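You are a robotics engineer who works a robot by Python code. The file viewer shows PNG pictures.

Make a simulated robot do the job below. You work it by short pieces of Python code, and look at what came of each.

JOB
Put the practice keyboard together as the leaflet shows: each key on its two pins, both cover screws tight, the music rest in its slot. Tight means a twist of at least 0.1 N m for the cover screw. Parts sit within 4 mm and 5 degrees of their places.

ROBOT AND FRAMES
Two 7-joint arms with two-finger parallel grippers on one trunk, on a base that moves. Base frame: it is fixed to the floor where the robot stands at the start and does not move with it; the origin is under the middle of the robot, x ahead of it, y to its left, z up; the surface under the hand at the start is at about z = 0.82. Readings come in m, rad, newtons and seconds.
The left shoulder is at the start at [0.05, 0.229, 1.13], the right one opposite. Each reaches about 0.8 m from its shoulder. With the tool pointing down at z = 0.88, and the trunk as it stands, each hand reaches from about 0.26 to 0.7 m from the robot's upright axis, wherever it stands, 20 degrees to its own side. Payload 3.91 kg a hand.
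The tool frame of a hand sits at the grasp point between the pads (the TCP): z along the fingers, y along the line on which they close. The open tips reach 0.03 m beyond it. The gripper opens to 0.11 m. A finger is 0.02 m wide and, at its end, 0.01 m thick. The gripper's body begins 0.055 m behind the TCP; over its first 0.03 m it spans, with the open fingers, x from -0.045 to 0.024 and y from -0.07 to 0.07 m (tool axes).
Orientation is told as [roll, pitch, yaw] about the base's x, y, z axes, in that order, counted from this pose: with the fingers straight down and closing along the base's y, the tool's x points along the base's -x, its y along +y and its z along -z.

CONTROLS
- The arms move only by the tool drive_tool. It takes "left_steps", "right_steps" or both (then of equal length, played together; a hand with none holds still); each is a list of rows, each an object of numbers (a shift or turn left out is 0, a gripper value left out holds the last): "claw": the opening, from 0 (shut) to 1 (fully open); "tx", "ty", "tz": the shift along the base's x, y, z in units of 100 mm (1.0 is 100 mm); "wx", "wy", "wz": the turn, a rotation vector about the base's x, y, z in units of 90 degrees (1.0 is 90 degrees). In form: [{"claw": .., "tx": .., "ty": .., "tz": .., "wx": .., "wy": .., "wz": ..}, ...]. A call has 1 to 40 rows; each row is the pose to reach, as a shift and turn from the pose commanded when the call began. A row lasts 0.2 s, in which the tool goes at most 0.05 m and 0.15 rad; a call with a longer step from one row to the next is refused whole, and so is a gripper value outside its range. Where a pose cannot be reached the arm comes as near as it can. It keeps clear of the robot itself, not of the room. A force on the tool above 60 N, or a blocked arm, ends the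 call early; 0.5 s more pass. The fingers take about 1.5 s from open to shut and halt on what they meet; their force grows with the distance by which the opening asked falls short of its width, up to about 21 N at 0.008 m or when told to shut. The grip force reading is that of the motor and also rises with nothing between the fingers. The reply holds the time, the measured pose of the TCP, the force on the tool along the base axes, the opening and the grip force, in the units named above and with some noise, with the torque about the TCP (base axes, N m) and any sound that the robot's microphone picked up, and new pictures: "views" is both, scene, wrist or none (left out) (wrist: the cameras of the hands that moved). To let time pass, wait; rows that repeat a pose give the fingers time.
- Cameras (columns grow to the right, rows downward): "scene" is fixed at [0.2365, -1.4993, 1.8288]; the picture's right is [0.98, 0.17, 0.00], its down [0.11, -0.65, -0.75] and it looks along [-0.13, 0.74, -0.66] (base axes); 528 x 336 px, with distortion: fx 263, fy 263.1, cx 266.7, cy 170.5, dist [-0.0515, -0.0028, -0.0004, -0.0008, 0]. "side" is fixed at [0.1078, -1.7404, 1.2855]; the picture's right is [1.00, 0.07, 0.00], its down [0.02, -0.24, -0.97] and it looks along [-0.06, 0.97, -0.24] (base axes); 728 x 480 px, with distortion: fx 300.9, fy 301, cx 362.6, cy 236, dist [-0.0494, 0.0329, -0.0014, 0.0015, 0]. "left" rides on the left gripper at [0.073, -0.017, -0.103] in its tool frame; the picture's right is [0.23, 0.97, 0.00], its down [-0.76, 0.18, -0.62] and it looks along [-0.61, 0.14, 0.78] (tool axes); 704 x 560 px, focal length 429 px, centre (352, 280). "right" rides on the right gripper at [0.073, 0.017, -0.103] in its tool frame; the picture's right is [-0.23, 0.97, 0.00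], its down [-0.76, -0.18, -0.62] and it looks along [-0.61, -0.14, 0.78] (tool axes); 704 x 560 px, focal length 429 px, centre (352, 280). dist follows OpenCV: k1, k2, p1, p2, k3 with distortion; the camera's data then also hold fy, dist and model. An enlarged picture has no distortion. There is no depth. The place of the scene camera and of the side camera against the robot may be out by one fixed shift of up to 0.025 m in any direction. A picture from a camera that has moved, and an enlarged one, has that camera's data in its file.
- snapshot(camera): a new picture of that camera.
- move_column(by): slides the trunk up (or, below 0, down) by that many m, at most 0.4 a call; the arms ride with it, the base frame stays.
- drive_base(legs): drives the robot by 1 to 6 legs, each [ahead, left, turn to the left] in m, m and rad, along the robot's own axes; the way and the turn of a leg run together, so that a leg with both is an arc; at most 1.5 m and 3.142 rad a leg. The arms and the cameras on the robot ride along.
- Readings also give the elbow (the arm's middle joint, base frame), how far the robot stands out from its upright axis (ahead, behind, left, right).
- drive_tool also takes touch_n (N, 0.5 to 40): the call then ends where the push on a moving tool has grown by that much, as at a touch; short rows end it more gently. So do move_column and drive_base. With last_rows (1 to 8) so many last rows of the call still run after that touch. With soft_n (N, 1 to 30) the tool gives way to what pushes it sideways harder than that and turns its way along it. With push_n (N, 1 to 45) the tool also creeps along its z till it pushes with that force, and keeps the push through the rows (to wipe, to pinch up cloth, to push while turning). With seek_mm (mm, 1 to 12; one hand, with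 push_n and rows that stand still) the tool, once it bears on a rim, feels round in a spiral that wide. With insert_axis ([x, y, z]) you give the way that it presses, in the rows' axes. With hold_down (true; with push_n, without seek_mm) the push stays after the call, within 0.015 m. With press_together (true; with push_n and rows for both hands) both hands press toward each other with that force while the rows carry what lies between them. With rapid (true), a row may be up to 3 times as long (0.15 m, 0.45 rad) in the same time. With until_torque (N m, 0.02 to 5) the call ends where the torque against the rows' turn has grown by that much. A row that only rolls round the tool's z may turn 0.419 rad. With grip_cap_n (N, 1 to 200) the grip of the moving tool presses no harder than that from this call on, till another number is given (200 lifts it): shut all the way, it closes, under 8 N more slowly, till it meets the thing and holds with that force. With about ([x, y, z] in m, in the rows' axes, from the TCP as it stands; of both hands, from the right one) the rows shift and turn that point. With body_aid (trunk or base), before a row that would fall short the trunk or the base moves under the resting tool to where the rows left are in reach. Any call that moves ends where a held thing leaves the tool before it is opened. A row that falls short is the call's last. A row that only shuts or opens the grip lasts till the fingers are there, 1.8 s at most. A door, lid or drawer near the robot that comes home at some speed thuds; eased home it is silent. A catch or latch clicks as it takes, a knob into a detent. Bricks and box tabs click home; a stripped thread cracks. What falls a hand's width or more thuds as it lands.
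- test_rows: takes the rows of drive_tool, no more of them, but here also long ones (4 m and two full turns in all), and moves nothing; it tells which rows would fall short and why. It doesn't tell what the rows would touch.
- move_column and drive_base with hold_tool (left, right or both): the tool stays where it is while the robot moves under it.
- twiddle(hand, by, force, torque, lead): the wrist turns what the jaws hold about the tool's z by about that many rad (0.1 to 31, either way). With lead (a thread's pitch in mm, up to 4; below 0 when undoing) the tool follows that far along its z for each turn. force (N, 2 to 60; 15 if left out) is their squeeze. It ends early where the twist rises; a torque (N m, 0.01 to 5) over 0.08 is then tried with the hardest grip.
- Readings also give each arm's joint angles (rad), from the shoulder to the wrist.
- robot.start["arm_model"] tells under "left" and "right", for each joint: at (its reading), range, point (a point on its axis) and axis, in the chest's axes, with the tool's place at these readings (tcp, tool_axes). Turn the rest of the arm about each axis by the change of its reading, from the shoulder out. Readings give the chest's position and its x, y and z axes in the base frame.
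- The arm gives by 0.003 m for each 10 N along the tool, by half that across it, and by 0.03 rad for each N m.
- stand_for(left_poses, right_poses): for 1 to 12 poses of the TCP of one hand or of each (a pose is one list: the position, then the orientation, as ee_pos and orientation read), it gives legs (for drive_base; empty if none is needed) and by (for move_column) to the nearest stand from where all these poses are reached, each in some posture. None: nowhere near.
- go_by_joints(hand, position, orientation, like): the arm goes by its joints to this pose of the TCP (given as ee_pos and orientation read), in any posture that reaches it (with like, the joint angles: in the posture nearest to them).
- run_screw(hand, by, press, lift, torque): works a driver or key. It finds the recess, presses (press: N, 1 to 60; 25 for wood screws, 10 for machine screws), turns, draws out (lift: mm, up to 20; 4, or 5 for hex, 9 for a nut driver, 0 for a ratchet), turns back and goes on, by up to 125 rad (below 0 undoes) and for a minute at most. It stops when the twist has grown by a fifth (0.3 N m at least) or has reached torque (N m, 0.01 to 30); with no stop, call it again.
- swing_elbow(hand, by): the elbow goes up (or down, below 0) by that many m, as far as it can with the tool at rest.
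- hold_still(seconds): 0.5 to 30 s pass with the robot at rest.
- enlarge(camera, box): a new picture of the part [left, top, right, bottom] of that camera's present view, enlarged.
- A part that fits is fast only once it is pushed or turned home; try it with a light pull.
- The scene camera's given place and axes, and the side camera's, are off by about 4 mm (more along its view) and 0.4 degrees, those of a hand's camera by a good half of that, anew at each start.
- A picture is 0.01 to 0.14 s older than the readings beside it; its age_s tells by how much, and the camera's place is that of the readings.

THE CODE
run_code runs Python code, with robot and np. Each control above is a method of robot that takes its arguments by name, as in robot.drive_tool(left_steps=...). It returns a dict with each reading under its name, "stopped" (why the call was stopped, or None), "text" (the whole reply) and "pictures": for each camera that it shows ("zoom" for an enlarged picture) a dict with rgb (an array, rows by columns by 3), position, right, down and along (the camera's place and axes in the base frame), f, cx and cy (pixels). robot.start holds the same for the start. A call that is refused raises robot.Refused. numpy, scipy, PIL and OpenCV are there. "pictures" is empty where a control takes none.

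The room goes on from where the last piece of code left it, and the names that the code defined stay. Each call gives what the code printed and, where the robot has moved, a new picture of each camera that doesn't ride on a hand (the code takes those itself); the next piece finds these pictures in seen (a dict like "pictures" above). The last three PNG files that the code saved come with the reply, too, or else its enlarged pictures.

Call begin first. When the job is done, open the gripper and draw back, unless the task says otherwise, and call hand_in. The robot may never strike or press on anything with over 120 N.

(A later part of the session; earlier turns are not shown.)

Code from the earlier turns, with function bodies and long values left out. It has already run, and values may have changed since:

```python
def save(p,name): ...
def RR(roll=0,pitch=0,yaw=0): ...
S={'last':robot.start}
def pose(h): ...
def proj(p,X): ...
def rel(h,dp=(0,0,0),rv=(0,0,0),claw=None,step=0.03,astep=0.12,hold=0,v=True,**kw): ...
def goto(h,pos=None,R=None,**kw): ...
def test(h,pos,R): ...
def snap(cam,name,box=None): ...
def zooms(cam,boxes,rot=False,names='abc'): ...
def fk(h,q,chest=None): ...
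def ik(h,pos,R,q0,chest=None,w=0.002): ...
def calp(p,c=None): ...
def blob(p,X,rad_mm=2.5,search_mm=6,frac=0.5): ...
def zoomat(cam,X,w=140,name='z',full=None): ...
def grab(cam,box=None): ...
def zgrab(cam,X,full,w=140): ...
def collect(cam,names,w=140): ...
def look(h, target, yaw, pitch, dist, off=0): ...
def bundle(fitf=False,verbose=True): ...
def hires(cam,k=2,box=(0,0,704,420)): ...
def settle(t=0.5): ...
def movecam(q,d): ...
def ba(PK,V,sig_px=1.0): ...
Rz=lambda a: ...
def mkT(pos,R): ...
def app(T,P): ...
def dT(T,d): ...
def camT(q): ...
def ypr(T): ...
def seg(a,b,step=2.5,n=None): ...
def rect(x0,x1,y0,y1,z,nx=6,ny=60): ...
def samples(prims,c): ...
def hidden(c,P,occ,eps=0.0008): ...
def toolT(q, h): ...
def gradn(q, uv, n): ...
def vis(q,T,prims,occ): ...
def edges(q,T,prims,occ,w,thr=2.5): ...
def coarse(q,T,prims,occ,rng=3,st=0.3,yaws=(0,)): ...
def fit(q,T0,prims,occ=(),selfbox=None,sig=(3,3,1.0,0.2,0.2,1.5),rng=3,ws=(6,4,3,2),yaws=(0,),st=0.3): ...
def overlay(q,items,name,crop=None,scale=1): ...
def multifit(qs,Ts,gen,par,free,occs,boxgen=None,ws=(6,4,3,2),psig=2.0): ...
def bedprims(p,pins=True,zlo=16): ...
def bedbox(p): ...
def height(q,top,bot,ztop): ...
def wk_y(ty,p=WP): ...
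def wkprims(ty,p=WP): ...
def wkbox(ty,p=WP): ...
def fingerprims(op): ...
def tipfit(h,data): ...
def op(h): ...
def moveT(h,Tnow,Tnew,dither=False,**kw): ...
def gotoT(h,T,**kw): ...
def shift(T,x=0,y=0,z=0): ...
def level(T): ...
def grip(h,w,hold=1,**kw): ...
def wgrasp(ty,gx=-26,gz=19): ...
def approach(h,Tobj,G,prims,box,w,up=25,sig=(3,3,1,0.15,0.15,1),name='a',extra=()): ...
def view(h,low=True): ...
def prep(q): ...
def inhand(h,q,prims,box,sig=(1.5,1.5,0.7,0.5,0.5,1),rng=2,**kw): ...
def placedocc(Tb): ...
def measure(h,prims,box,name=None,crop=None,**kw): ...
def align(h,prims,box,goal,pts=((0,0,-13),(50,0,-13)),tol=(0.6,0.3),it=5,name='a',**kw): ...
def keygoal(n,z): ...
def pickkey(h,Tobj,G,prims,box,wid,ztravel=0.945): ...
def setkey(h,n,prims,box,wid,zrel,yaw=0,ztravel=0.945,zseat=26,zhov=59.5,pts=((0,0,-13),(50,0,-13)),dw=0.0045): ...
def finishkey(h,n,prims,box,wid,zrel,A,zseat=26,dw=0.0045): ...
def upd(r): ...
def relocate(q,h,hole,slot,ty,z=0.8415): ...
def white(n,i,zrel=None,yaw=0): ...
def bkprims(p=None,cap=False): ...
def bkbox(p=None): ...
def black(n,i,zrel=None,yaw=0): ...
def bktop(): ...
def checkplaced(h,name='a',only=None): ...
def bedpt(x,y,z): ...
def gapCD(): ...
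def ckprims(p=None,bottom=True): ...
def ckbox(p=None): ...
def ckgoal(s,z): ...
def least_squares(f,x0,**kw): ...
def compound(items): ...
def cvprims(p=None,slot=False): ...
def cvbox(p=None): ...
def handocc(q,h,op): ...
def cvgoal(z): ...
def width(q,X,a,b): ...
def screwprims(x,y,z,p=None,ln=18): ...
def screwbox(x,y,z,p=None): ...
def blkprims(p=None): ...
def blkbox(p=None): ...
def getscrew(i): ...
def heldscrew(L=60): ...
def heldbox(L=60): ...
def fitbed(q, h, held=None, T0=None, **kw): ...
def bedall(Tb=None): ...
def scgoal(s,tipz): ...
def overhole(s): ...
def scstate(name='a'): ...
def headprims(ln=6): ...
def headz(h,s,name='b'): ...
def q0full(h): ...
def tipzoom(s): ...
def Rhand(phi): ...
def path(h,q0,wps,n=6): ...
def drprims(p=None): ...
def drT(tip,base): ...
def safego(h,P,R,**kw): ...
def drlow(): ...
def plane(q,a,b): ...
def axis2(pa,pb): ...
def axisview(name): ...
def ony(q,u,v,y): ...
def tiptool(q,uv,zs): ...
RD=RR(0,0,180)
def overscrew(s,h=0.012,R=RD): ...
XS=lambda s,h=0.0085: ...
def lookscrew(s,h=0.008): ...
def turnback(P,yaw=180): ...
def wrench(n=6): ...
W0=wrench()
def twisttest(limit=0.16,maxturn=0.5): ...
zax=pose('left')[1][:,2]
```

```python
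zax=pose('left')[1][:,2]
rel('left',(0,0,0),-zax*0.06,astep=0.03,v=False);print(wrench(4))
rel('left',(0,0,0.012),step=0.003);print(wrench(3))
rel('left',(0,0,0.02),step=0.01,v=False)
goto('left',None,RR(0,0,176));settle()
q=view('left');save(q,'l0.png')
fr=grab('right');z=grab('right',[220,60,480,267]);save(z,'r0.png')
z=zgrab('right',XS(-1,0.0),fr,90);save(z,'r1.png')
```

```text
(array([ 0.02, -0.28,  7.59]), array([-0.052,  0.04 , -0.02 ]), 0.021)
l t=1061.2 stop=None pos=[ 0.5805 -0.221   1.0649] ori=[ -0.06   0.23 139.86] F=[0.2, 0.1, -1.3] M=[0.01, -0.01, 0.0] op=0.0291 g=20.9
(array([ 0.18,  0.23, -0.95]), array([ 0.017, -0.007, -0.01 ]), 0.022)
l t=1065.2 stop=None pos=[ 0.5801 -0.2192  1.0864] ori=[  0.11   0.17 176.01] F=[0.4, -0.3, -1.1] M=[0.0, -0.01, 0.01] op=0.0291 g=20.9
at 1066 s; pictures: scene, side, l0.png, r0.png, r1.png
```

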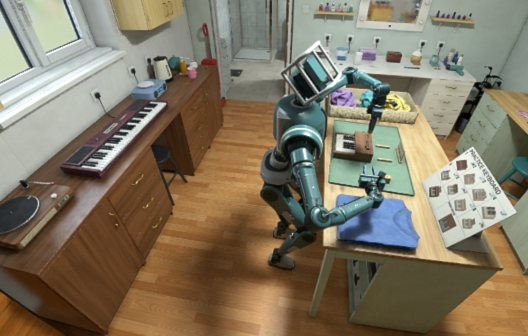

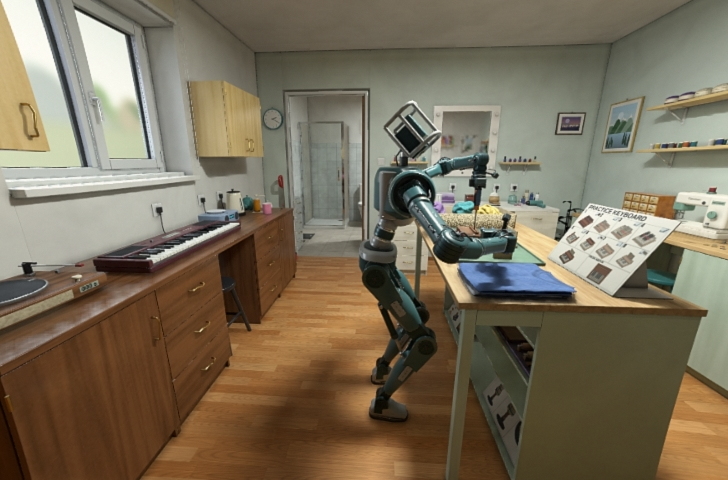

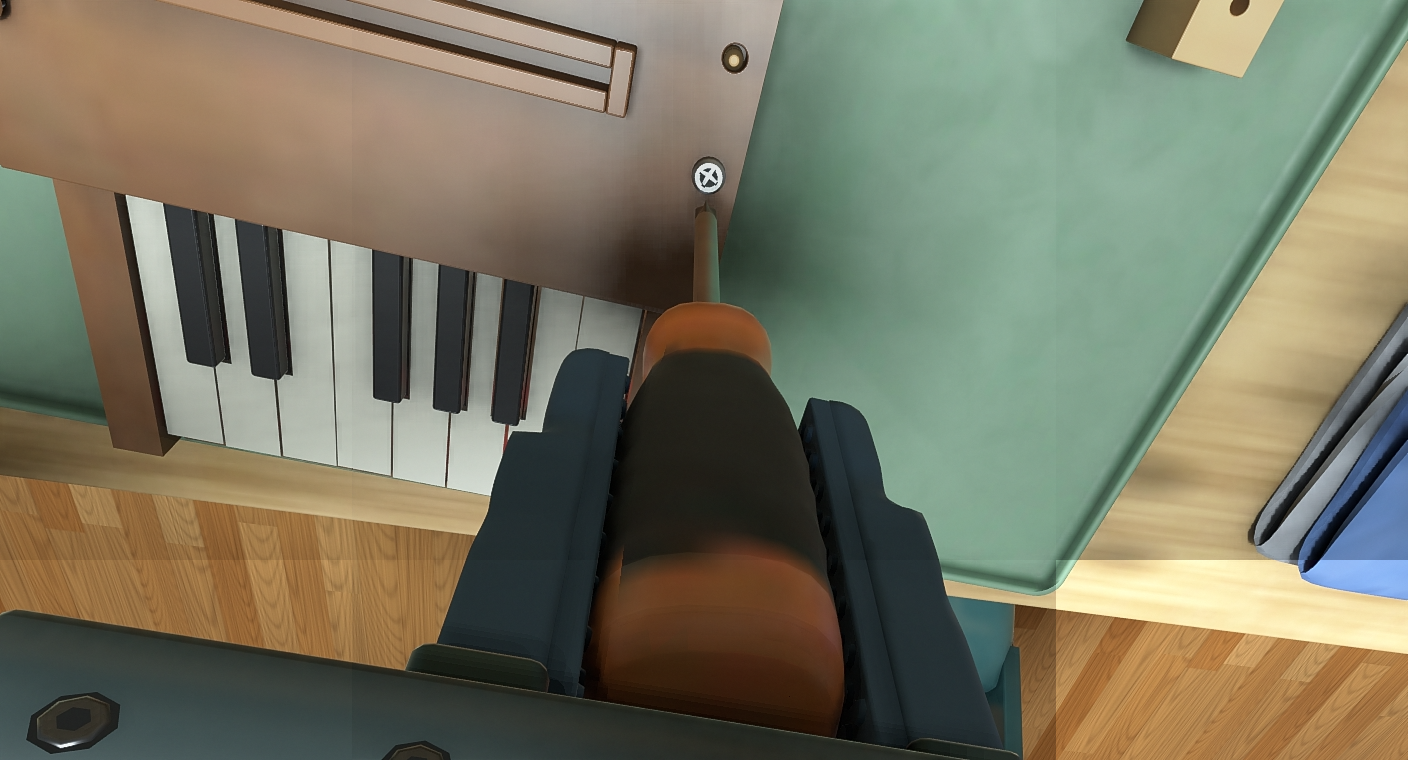

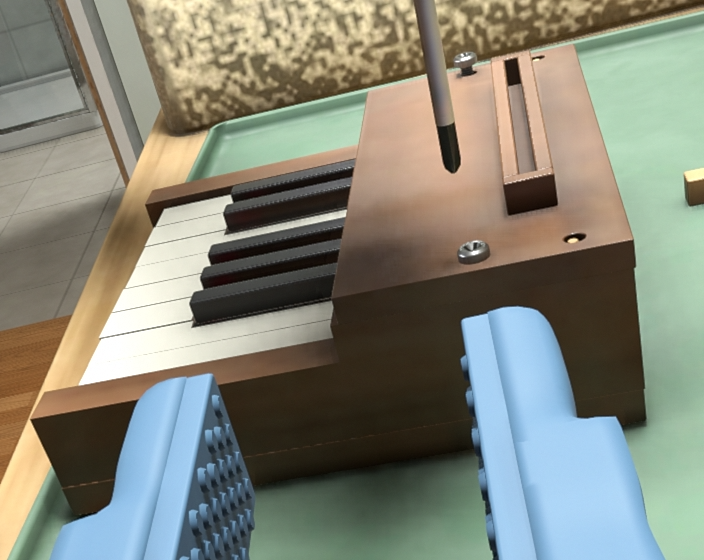

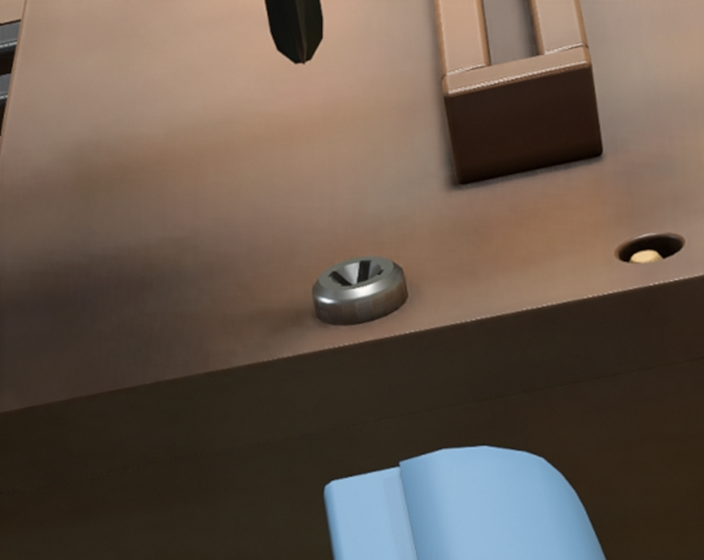

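```python
P=overscrew(1,0.010)+[0.0005,-0.002,0]
rel('left',(0,0,0.01),v=False)
safego('left',P+[0,0,0.015],RD);settle()
goto('left',P,RD,step=0.005,hold=2);settle()
print(S['last']['left_joint angles'])
_=lookscrew(1)
```

```text
l t=1068.2 stop=None pos=[ 0.5934 -0.0141  1.093 ] ori=[  -0.4     0.   -180.08] F=[0.4, -1.0, -1.0] M=[0.05, 0.0, -0.05] op=0.0291 g=21.0
l t=1069.7 stop=None pos=[ 0.5941 -0.0112  1.0808] ori=[   0.11    0.11 -180.02] F=[-0.7, 0.4, -0.7] M=[0.02, -0.02, 0.0] op=0.0291 g=20.9
[1.946, 1.168, -1.628, 1.791, -1.361, 1.815, 0.642]
at 1070 s; pictures: scene, side, r1.png, l1.png
```

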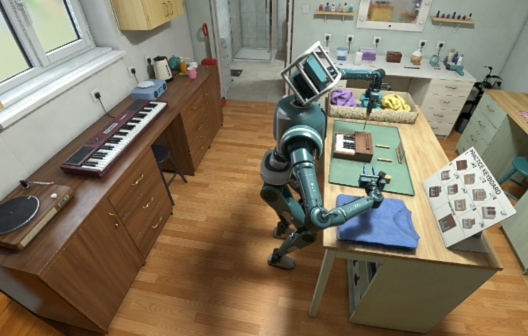

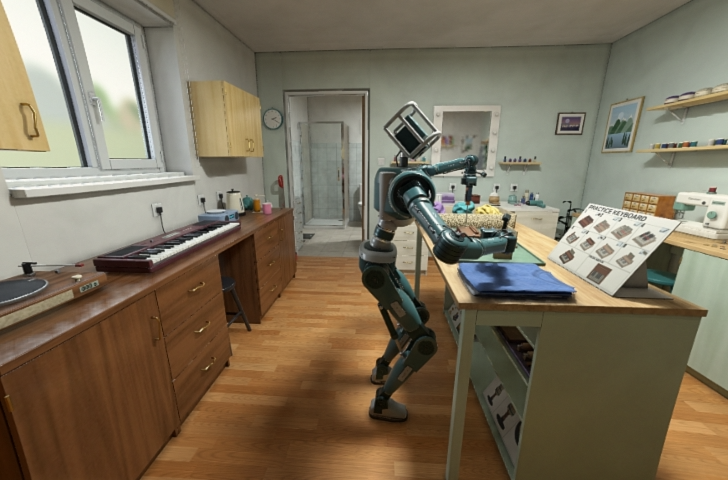

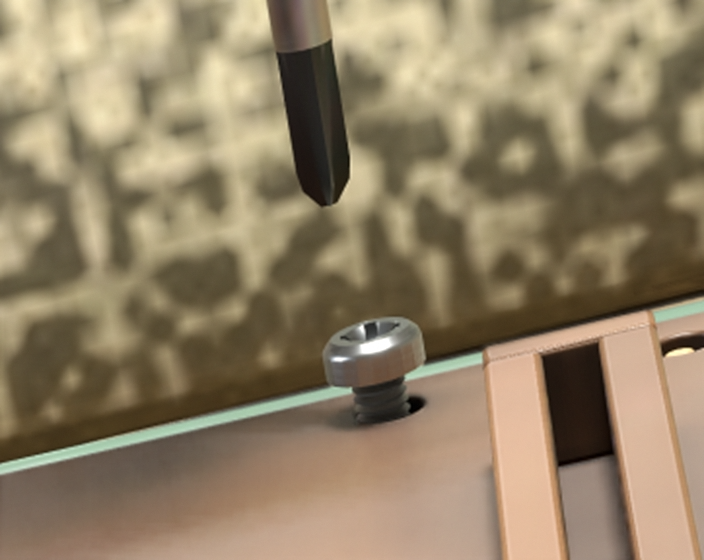

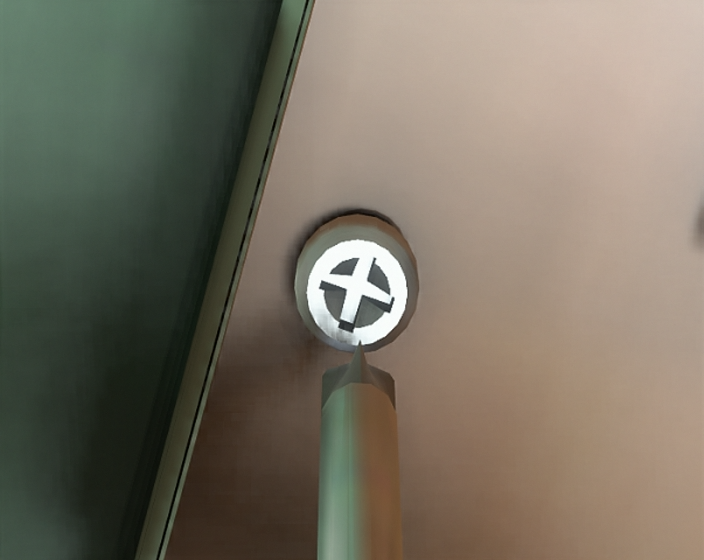

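```python
rel('left',(0.0026,0.0002,-0.007),step=0.004,hold=2);settle()
_=lookscrew(1)
```

```text
l t=1071.1 stop=None pos=[ 0.5976 -0.0114  1.0727] ori=[   0.11    0.11 -180.02] F=[-0.9, 0.6, -0.7] M=[-0.01, 0.06, -0.05] op=0.0291 g=21.1
at 1072 s; pictures: scene, side, r1.png, l1.png
```

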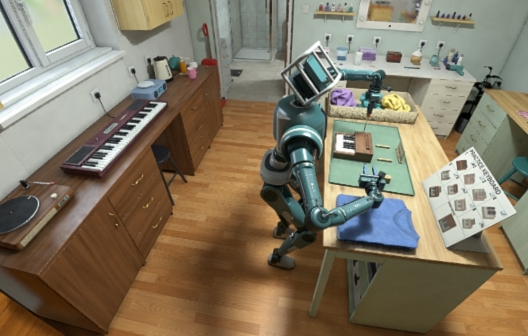

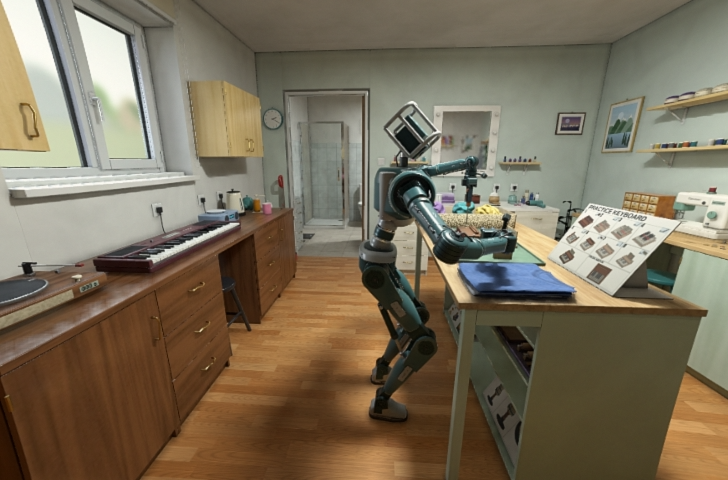

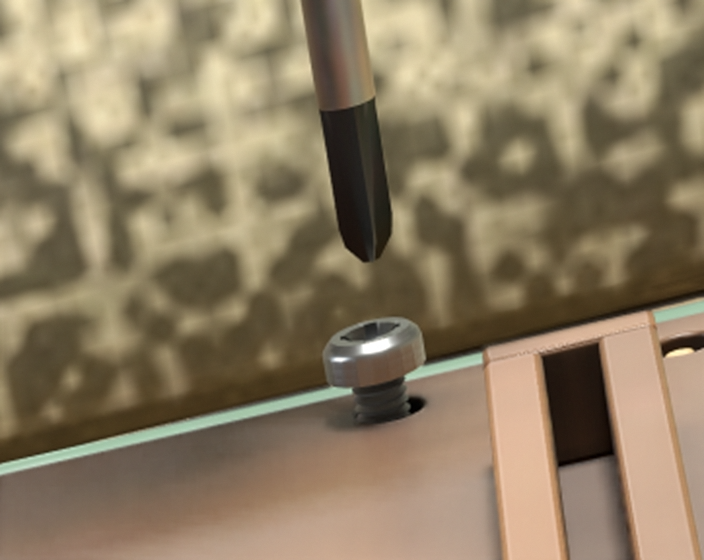

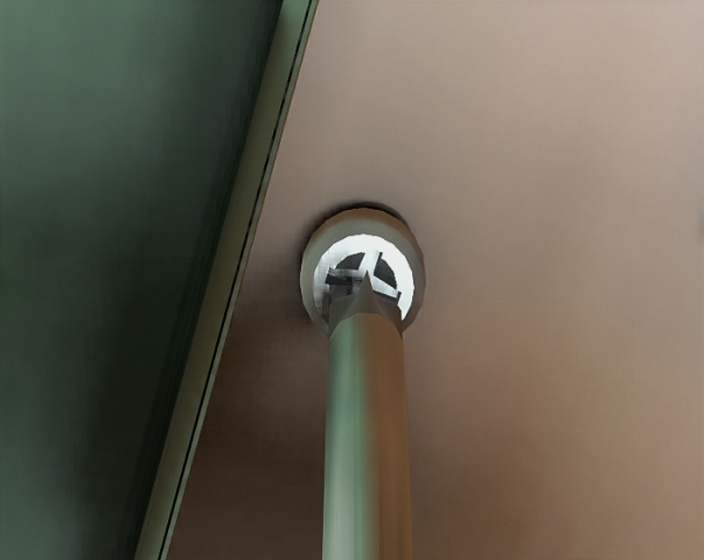

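```python
P0L=pose('left')[0].copy()
r=upd(robot.run_screw(hand='left',by=30,press=10,lift=4,torque=0.2))
print(r['text'],r['stopped'])
_=lookscrew(1,0.006)
```

```text
>> turned: 15.551
time: 1130.6
left_ee_pos: [0.5939, -0.0102, 1.065]
left_orientation: [-0.005, 0.011, 0.378]
left_ft_force: [-1.3, -0.4, -0.8]
left_moment: [-0.01, -0.03, 0.02]
left_opening: 0.0291
left_grasp_force: 21.1
left_joint angles: [1.48, 1.147, -1.098, 1.803, -1.504, 1.96, -2.103]
left_elbow: [0.3609, 0.1457, 1.1399]
right_ee_pos: [0.5591, -0.4907, 0.9807]
right_orientation: [-1.294, 1.565, -2.87]
right_ft_force: [-0.4, 0.2, -0.2]
right_moment: [-0.05, 0.0, -0.02]
right_opening: 0.0302
right_grasp_force: 0.0
right_joint angles: [0.545, 1.079, -0.853, 1.908, -0.41, 0.887, -1.672]
right_elbow: [0.3101, -0.854, 1.0135]
trunk travel left (down, up): [-0.361, 0.142]
robot x, y, heading: [0.1675, -0.3572, 0.003]
stands out: [0.474, 0.295, 0.572, 0.567]
chest position: [0.1704, -0.36, 1.1453]
chest axes: [[1.0, 0.0017, 0.0], [-0.0017, 1.0, -0.0001], [0.0, 0.0001, 1.0]]
turned: 15.551 None
at 1131 s; pictures: scene, side, r1.png, l1.png
```

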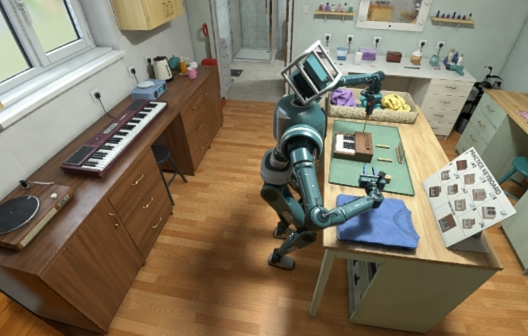

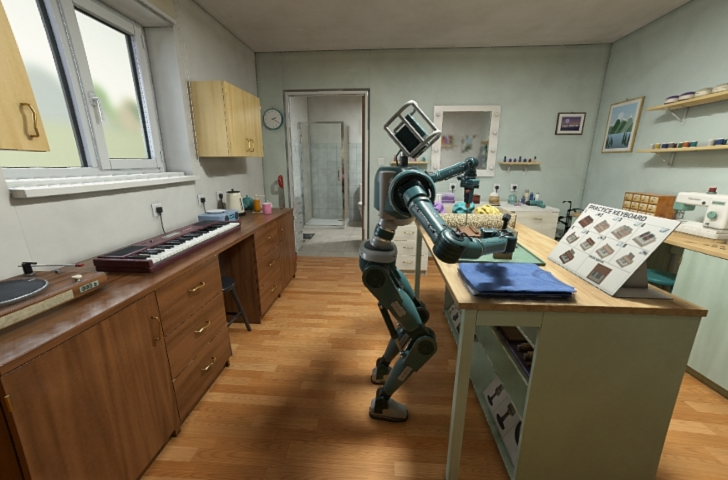

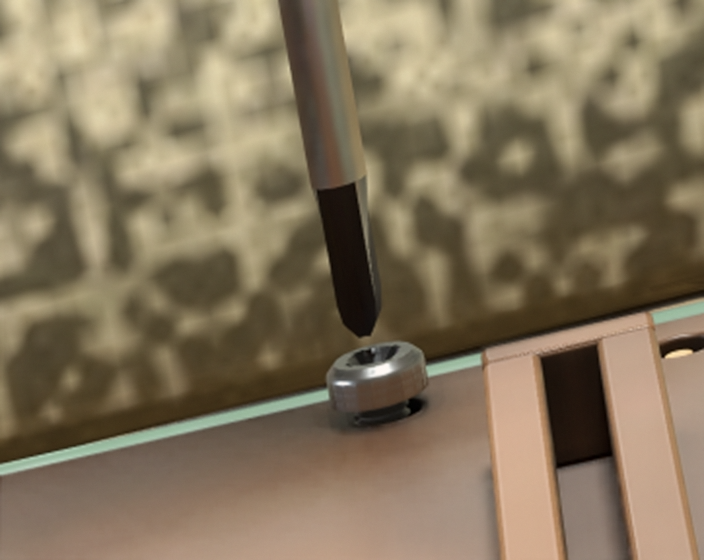

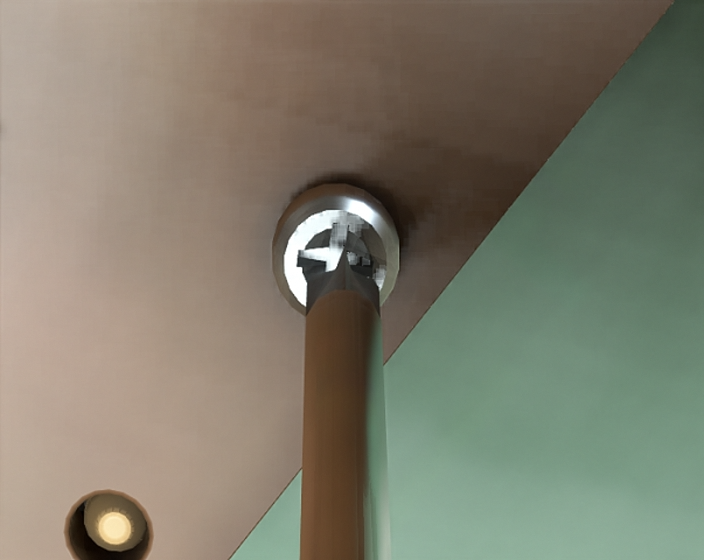

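```python
turnback(P0L+[-0.001,0.0003,-0.003])
_=lookscrew(1,0.006)
```

```text
yaw now 21.657804655945117 turn 158.3421953440549
l t=1137.3 stop=None pos=[ 0.5971 -0.0106  1.0716] ori=[   0.06   -0.34 -179.91] F=[0.3, 0.6, -0.5] M=[0.0, -0.04, 0.0] op=0.0291 g=21.6
at 1138 s; pictures: scene, side, r1.png, l1.png
```

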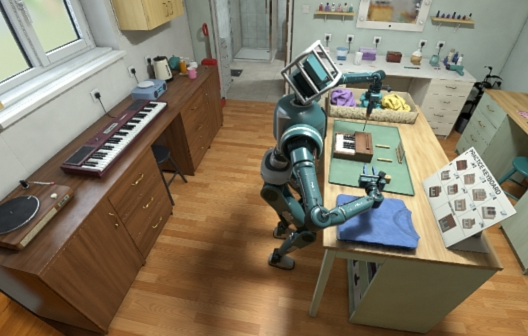

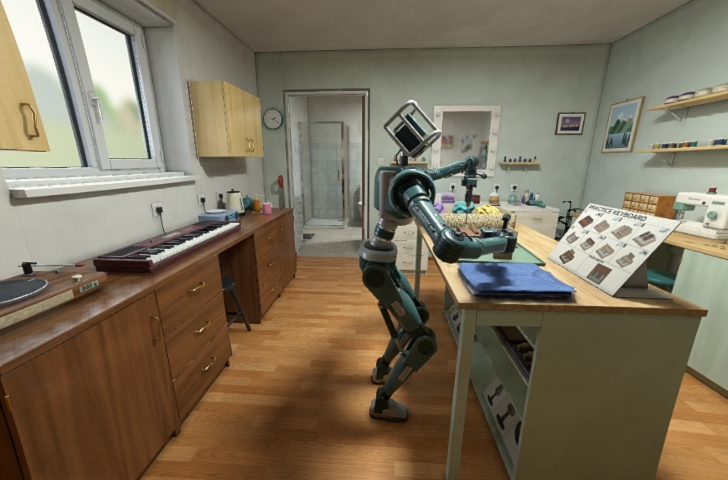

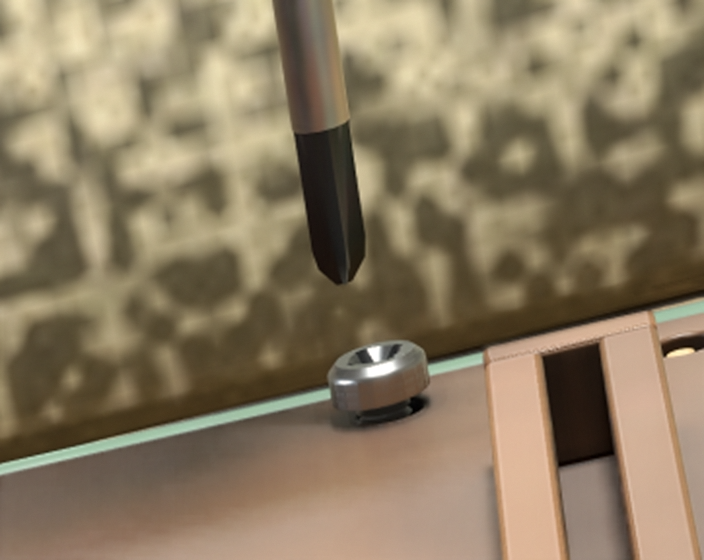

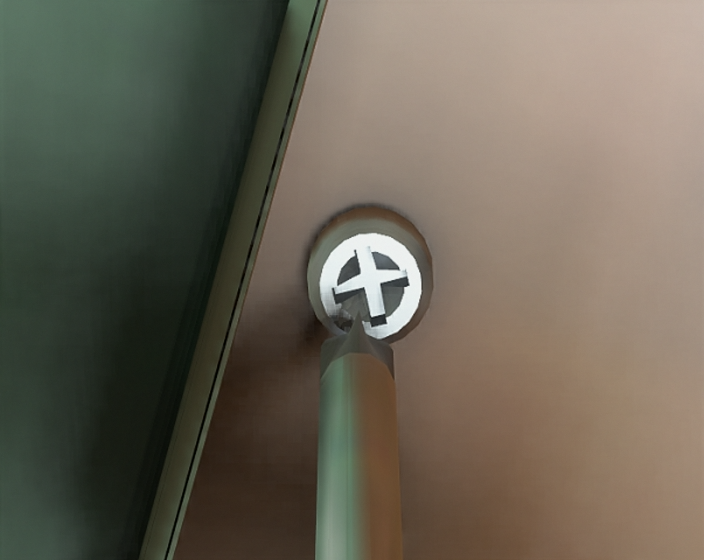

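```python
rel('left',(0.002,-0.0006,-0.002),step=0.004,hold=2);settle()
zl=zgrab('left',XS(1,0.006),grab('left'),100);save(zl,'l0.png')
zr=zgrab('right',XS(1,0.012),grab('right'),60);save(zr,'r0.png')
```

```text
l t=1138.5 stop=None pos=[ 0.598  -0.0117  1.069 ] ori=[   0.06   -0.34 -179.91] F=[-0.5, -0.2, -0.3] M=[-0.01, 0.01, -0.01] op=0.0291 g=21.4
at 1139 s; pictures: scene, side, l0.png, r0.png
```

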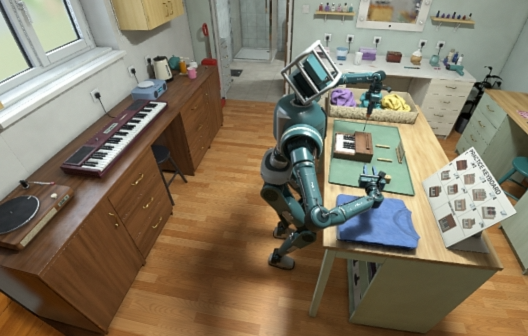

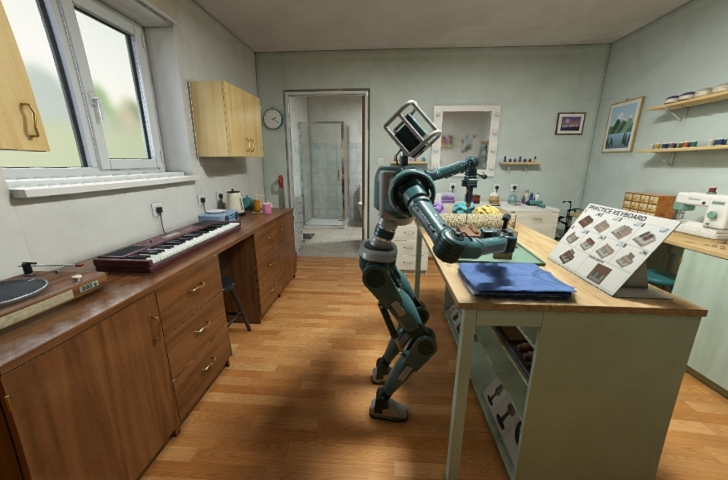

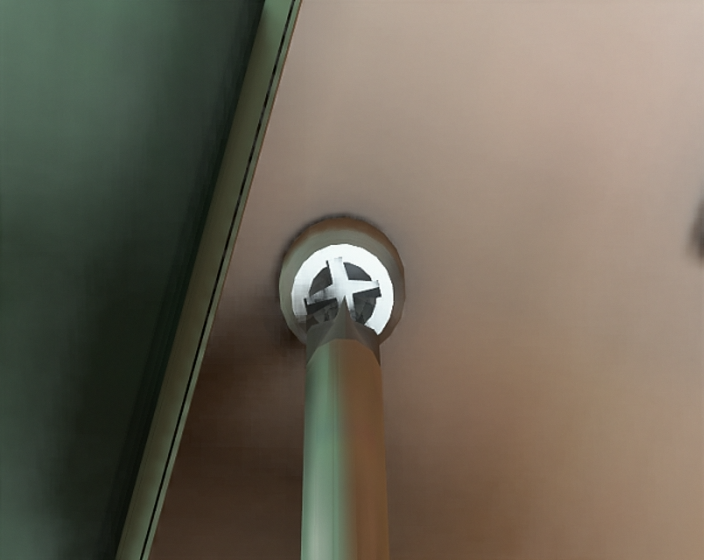

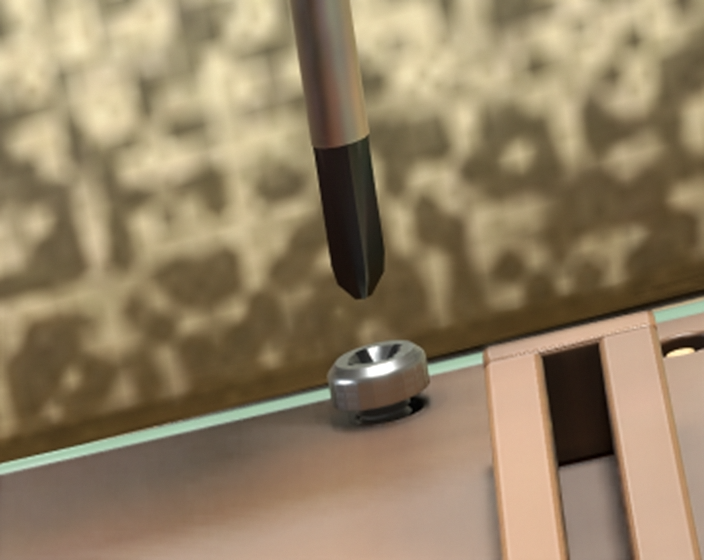

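```python
r=upd(robot.run_screw(hand='left',by=20,press=10,lift=4,torque=0.25))
print(r['text'],r['stopped'])
_=lookscrew(1,0.005)
```

```text
>> turned: 14.504
time: 1193.3
left_ee_pos: [0.5955, -0.0114, 1.0628]
left_orientation: [-0.007, 0.011, 0.453]
left_ft_force: [-0.7, 0.4, -1.0]
left_moment: [-0.01, 0.02, -0.02]
left_opening: 0.0291
left_grasp_force: 21.3
left_joint angles: [1.337, 1.124, -0.942, 1.81, -1.557, 1.998, -2.03]
left_elbow: [0.3688, 0.1413, 1.1287]
right_ee_pos: [0.5592, -0.4907, 0.9806]
right_orientation: [-1.292, 1.567, -2.869]
right_ft_force: [0.3, -0.2, 0.7]
right_moment: [-0.01, 0.02, -0.03]
right_opening: 0.0302
right_grasp_force: 0.0
right_joint angles: [0.538, 1.073, -0.86, 1.895, -0.41, 0.89, -1.688]
right_elbow: [0.3162, -0.8507, 1.0173]
trunk travel left (down, up): [-0.371, 0.132]
robot x, y, heading: [0.1675, -0.3572, 0.003]
stands out: [0.474, 0.295, 0.572, 0.566]
chest position: [0.1722, -0.3601, 1.151]
chest axes: [[1.0, 0.0017, -0.0001], [-0.0017, 1.0, -0.0001], [0.0001, 0.0001, 1.0]]
turned: 14.504 None
at 1193 s; pictures: scene, side, r1.png, l1.png
```

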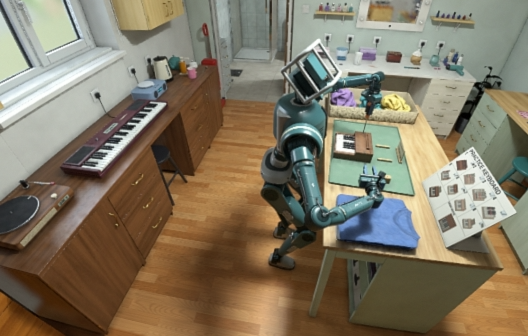

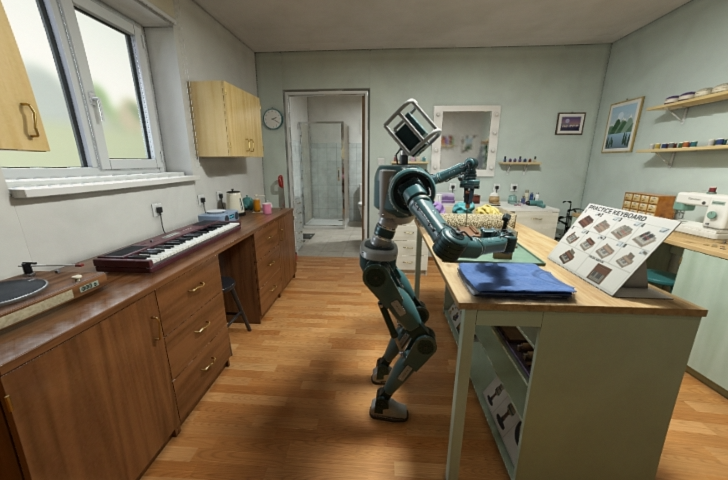

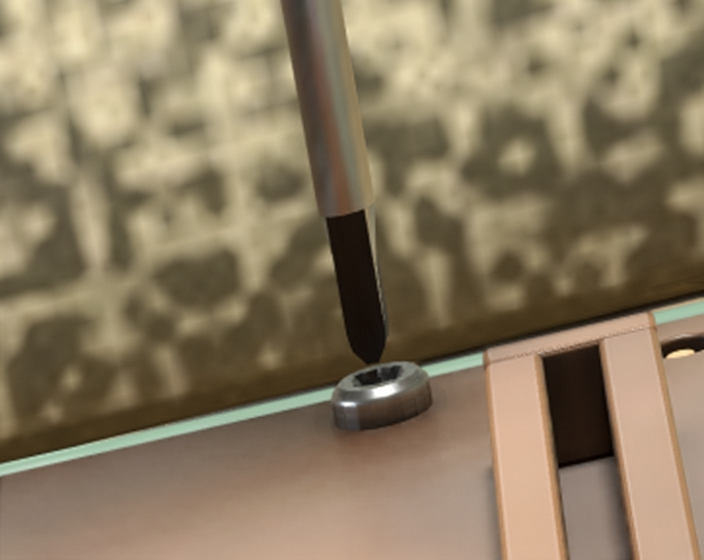

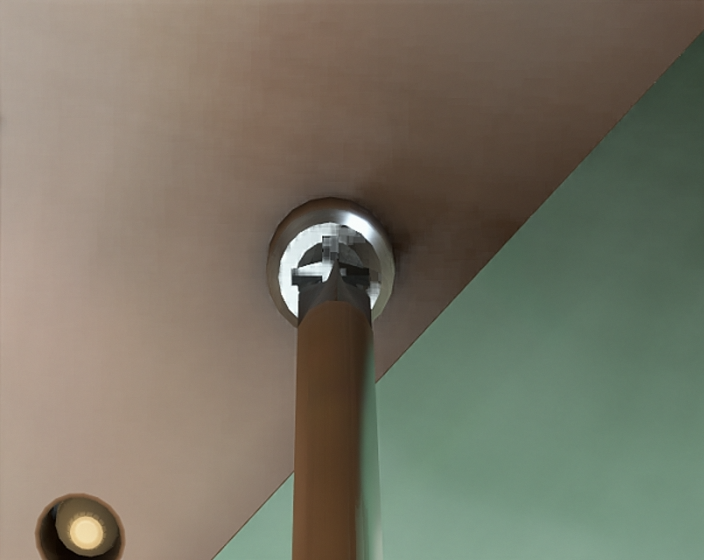

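```python
turnback(np.array([0.5975,-0.0115,1.0670]))
_=lookscrew(1,0.005)
```

```text
yaw now 25.954988119426293 turn 154.0450118805737
l t=1199.9 stop=None pos=[ 0.5973 -0.0093  1.068 ] ori=[   0.11   -0.4  -179.74] F=[0.4, -0.7, -1.3] M=[0.0, 0.0, 0.03] op=0.0291 g=21.4
at 1200 s; pictures: scene, side, r1.png, l1.png
```

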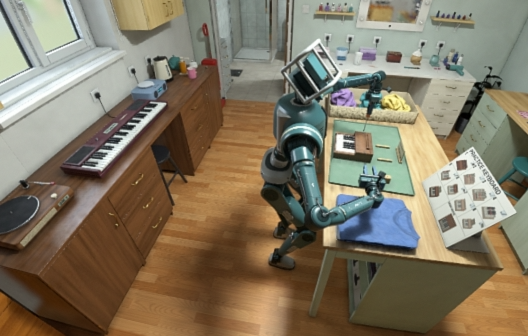

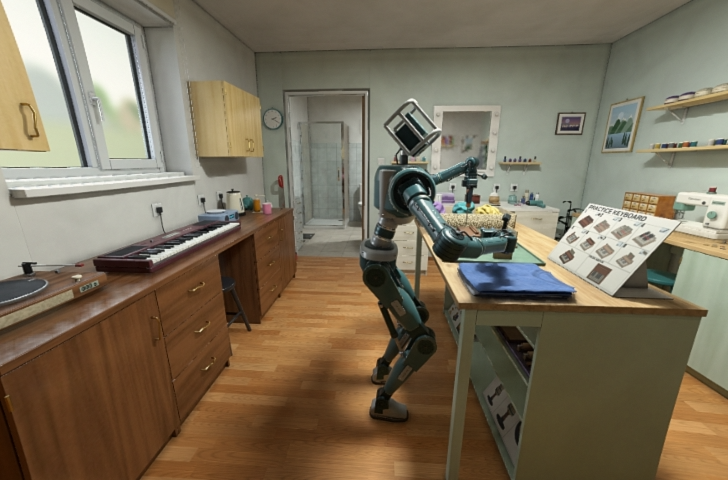

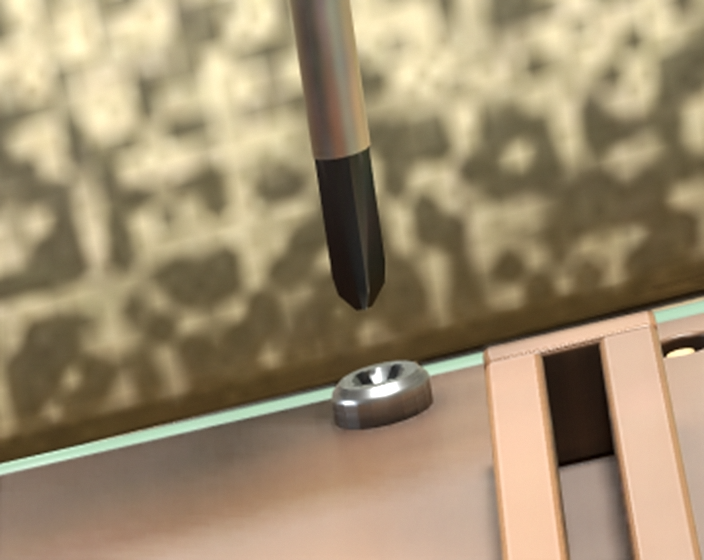

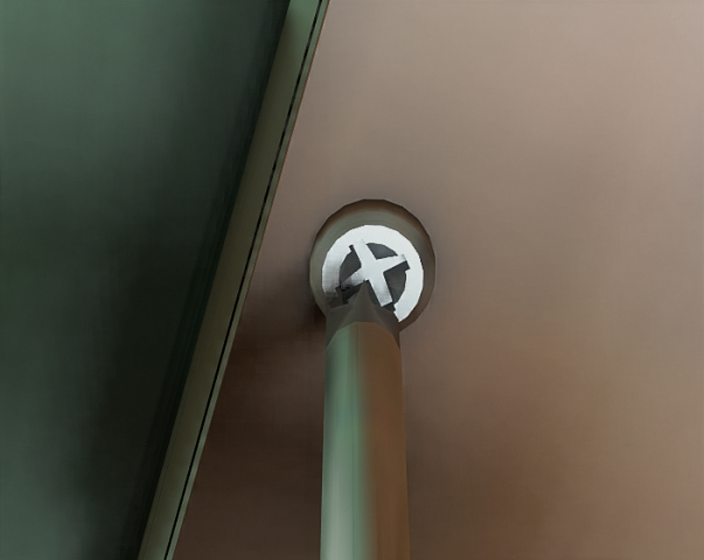

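```python
r=upd(robot.run_screw(hand='left',by=6,press=10,lift=4,torque=0.25))
print(r['text'],r['stopped'])
_=lookscrew(1,0.005)
```

```text
>> turned: 1.047
time: 1217.1
left_ee_pos: [0.5962, -0.0112, 1.0573]
left_orientation: [0.005, 0.012, 0.699]
left_ft_force: [-1.3, -0.1, -0.2]
left_moment: [0.01, 0.13, 0.01]
left_opening: 0.0291
left_grasp_force: 21.5
left_joint angles: [1.319, 1.11, -0.93, 1.81, -1.573, 2.007, -1.78]
left_elbow: [0.3699, 0.1413, 1.1243]
right_ee_pos: [0.5589, -0.4907, 0.9807]
right_orientation: [-1.378, 1.566, -2.955]
right_ft_force: [-0.4, 0.6, 0.3]
right_moment: [-0.01, 0.03, 0.0]
right_opening: 0.0302
right_grasp_force: 0.0
right_joint angles: [0.539, 1.075, -0.859, 1.899, -0.41, 0.888, -1.682]
right_elbow: [0.3157, -0.855, 1.019]
trunk travel left (down, up): [-0.369, 0.134]
robot x, y, heading: [0.1675, -0.3572, 0.003]
stands out: [0.481, 0.295, 0.57, 0.567]
chest position: [0.1694, -0.3593, 1.1487]
chest axes: [[1.0, 0.0017, 0.0002], [-0.0017, 1.0, 0.0001], [-0.0002, -0.0001, 1.0]]
turned: 1.047
stopped: the twist has grown the twist has grown
at 1217 s; pictures: scene, side, r1.png, l1.png
```

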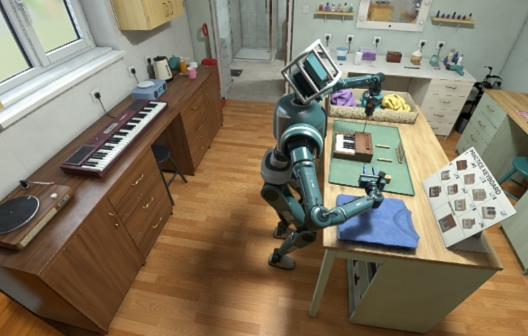

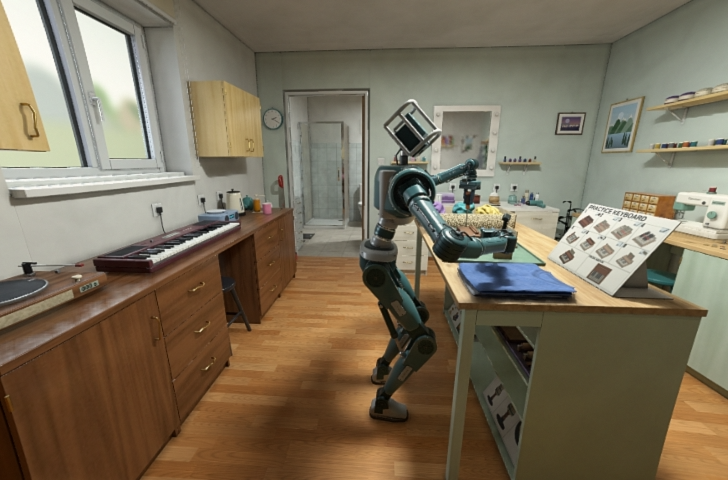

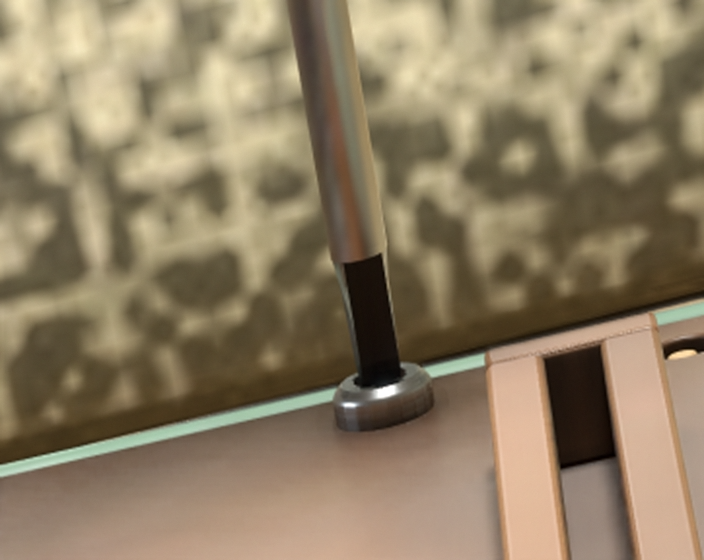

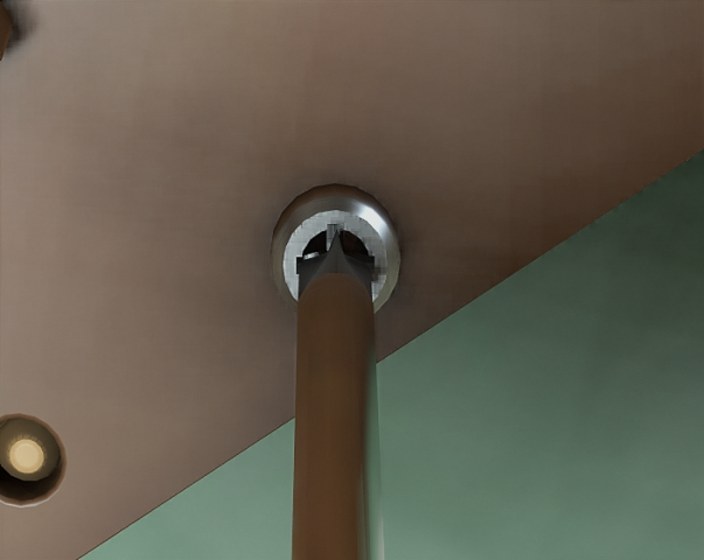

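```python
def twisttest(limit=0.18,maxturn=0.4,press=10,da=0.04):
    W0=wrench(6);print('free',W0)
    rel('left',(0,0,-0.004),step=0.001,hold=1,v=False)
    W=wrench(2);print('pressed',W)
    for k in range(3):
        if W[0][2]<press:
            rel('left',(0,0,-0.0012),step=0.001,hold=1,v=False);W=wrench(2);print('pressed',W)
    tot=0;y0=S['last']['left_orientation'][2]
    zax=pose('left')[1][:,2]
    while tot<maxturn-1e-6:
        r=rel('left',(0,0,0),zax*da,astep=0.02,v=False);tot+=da
        m0=r['left_moment'][2]
        W=wrench(8);print(round(tot,2),'yaw',round(S['last']['left_orientation'][2]-y0,3),m0,W)
        if abs(W[1][2])>=limit: break
    return tot
tt=twisttest()
_=lookscrew(1,0.005)
```

```text
free (array([-0.94, -0.13, -0.03]), array([-0.012,  0.133, -0.007]), 0.017)
pressed (array([-1.52,  0.  ,  7.74]), array([ 0.   ,  0.245, -0.02 ]), 0.01)
pressed (array([-1.29,  0.56,  9.39]), array([0.065, 0.18 , 0.01 ]), 0.03)
pressed (array([-1.78,  0.44, 13.72]), array([0.07 , 0.26 , 0.005]), 0.005)
0.04 yaw -0.035 0.27 (array([-0.96,  0.28, 13.4 ]), array([0.064, 0.159, 0.126]), 0.034)
0.08 yaw -0.08 0.28 (array([-0.92,  0.28, 13.51]), array([0.064, 0.159, 0.135]), 0.039)
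0.12 yaw -0.116 0.27 (array([-1.06,  0.44, 13.54]), array([0.07 , 0.155, 0.162]), 0.028)
0.16 yaw -0.159 0.29 (array([-0.6 ,  0.03, 11.9 ]), array([0.011, 0.078, 0.153]), 0.032)
0.2 yaw -0.197 0.3 (array([-0.72,  0.44, 13.75]), array([0.062, 0.108, 0.2  ]), 0.034)
at 1249 s; pictures: scene, side, r1.png, l1.png
```

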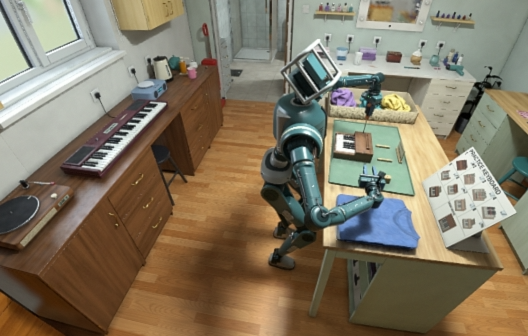

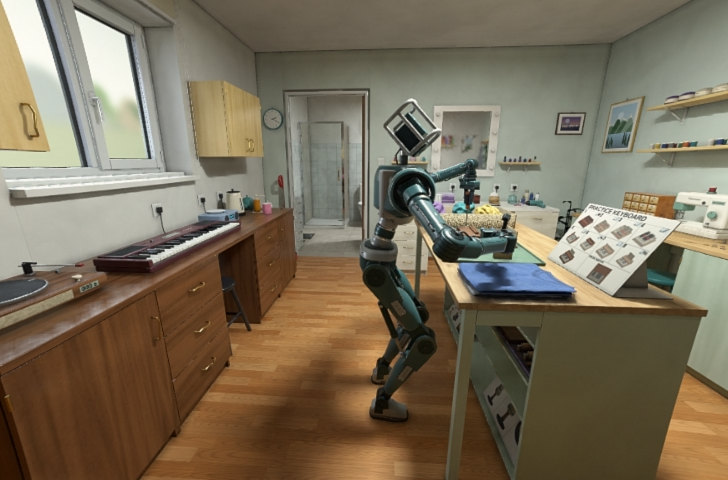

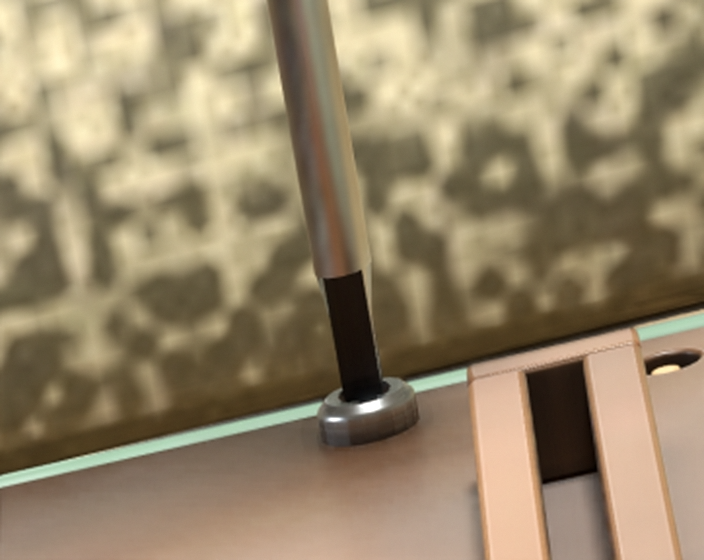

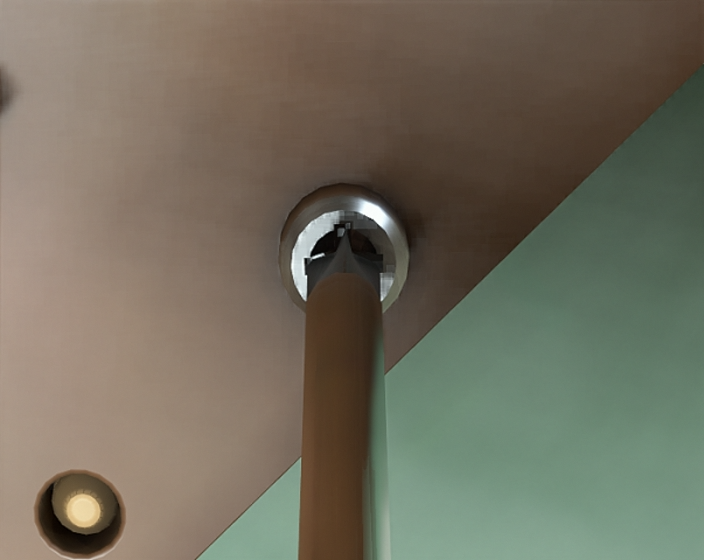

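```python
zax=pose('left')[1][:,2]
rel('left',(0,0,0),-zax*0.04,astep=0.02,v=False);print(wrench(3))
rel('left',(0,0,0.014),step=0.003);print(wrench(2))
rel('left',(0,0,0.02),step=0.01,v=False)
rel('left',(0,0,0),(0,0,np.radians(180-np.degrees(S['last']['left_orientation'][2]))),astep=0.14)
zl=zgrab('left',XS(1,0.004),grab('left'),100);save(zl,'l0.png')
P=np.array([0.5815,-0.2215,1.0675])
safego('left',P+[0,0,0.022],RD);settle()
goto('left',P+[0,0,0.003],RD,step=0.005,hold=2);settle()
_=lookscrew(-1,0.005)
```

```text
(array([-0.24,  0.73, 13.78]), array([ 0.103,  0.033, -0.043]), 0.021)
l t=1253.0 stop=None pos=[ 0.5951 -0.0121  1.0652] ori=[ 0.17  0.46 30.48] F=[-0.1, 1.4, -0.8] M=[-0.02, 0.02, 0.02] op=0.0291 g=21.0
(array([ 0.22,  0.  , -0.87]), array([-0.015, -0.005,  0.015]), 0.005)
l t=1259.1 stop=None pos=[ 0.5952 -0.012   1.0833] ori=[   0.23    0.69 -179.85] F=[0.6, 0.0, -0.6] M=[-0.02, 0.01, 0.02] op=0.0291 g=20.4
l t=1261.1 stop=None pos=[ 0.5845 -0.2219  1.091 ] ori=[  0.17  -0.29 179.79] F=[-0.6, 0.3, -1.3] M=[0.0, 0.01, 0.03] op=0.0291 g=21.3
l t=1263.0 stop=None pos=[ 0.5801 -0.2208  1.0695] ori=[  -0.17    0.06 -180.08] F=[0.5, 0.4, 0.3] M=[0.03, 0.02, 0.0] op=0.0291 g=21.5
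at 1264 s; pictures: scene, side, l0.png, r1.png, l1.png
```

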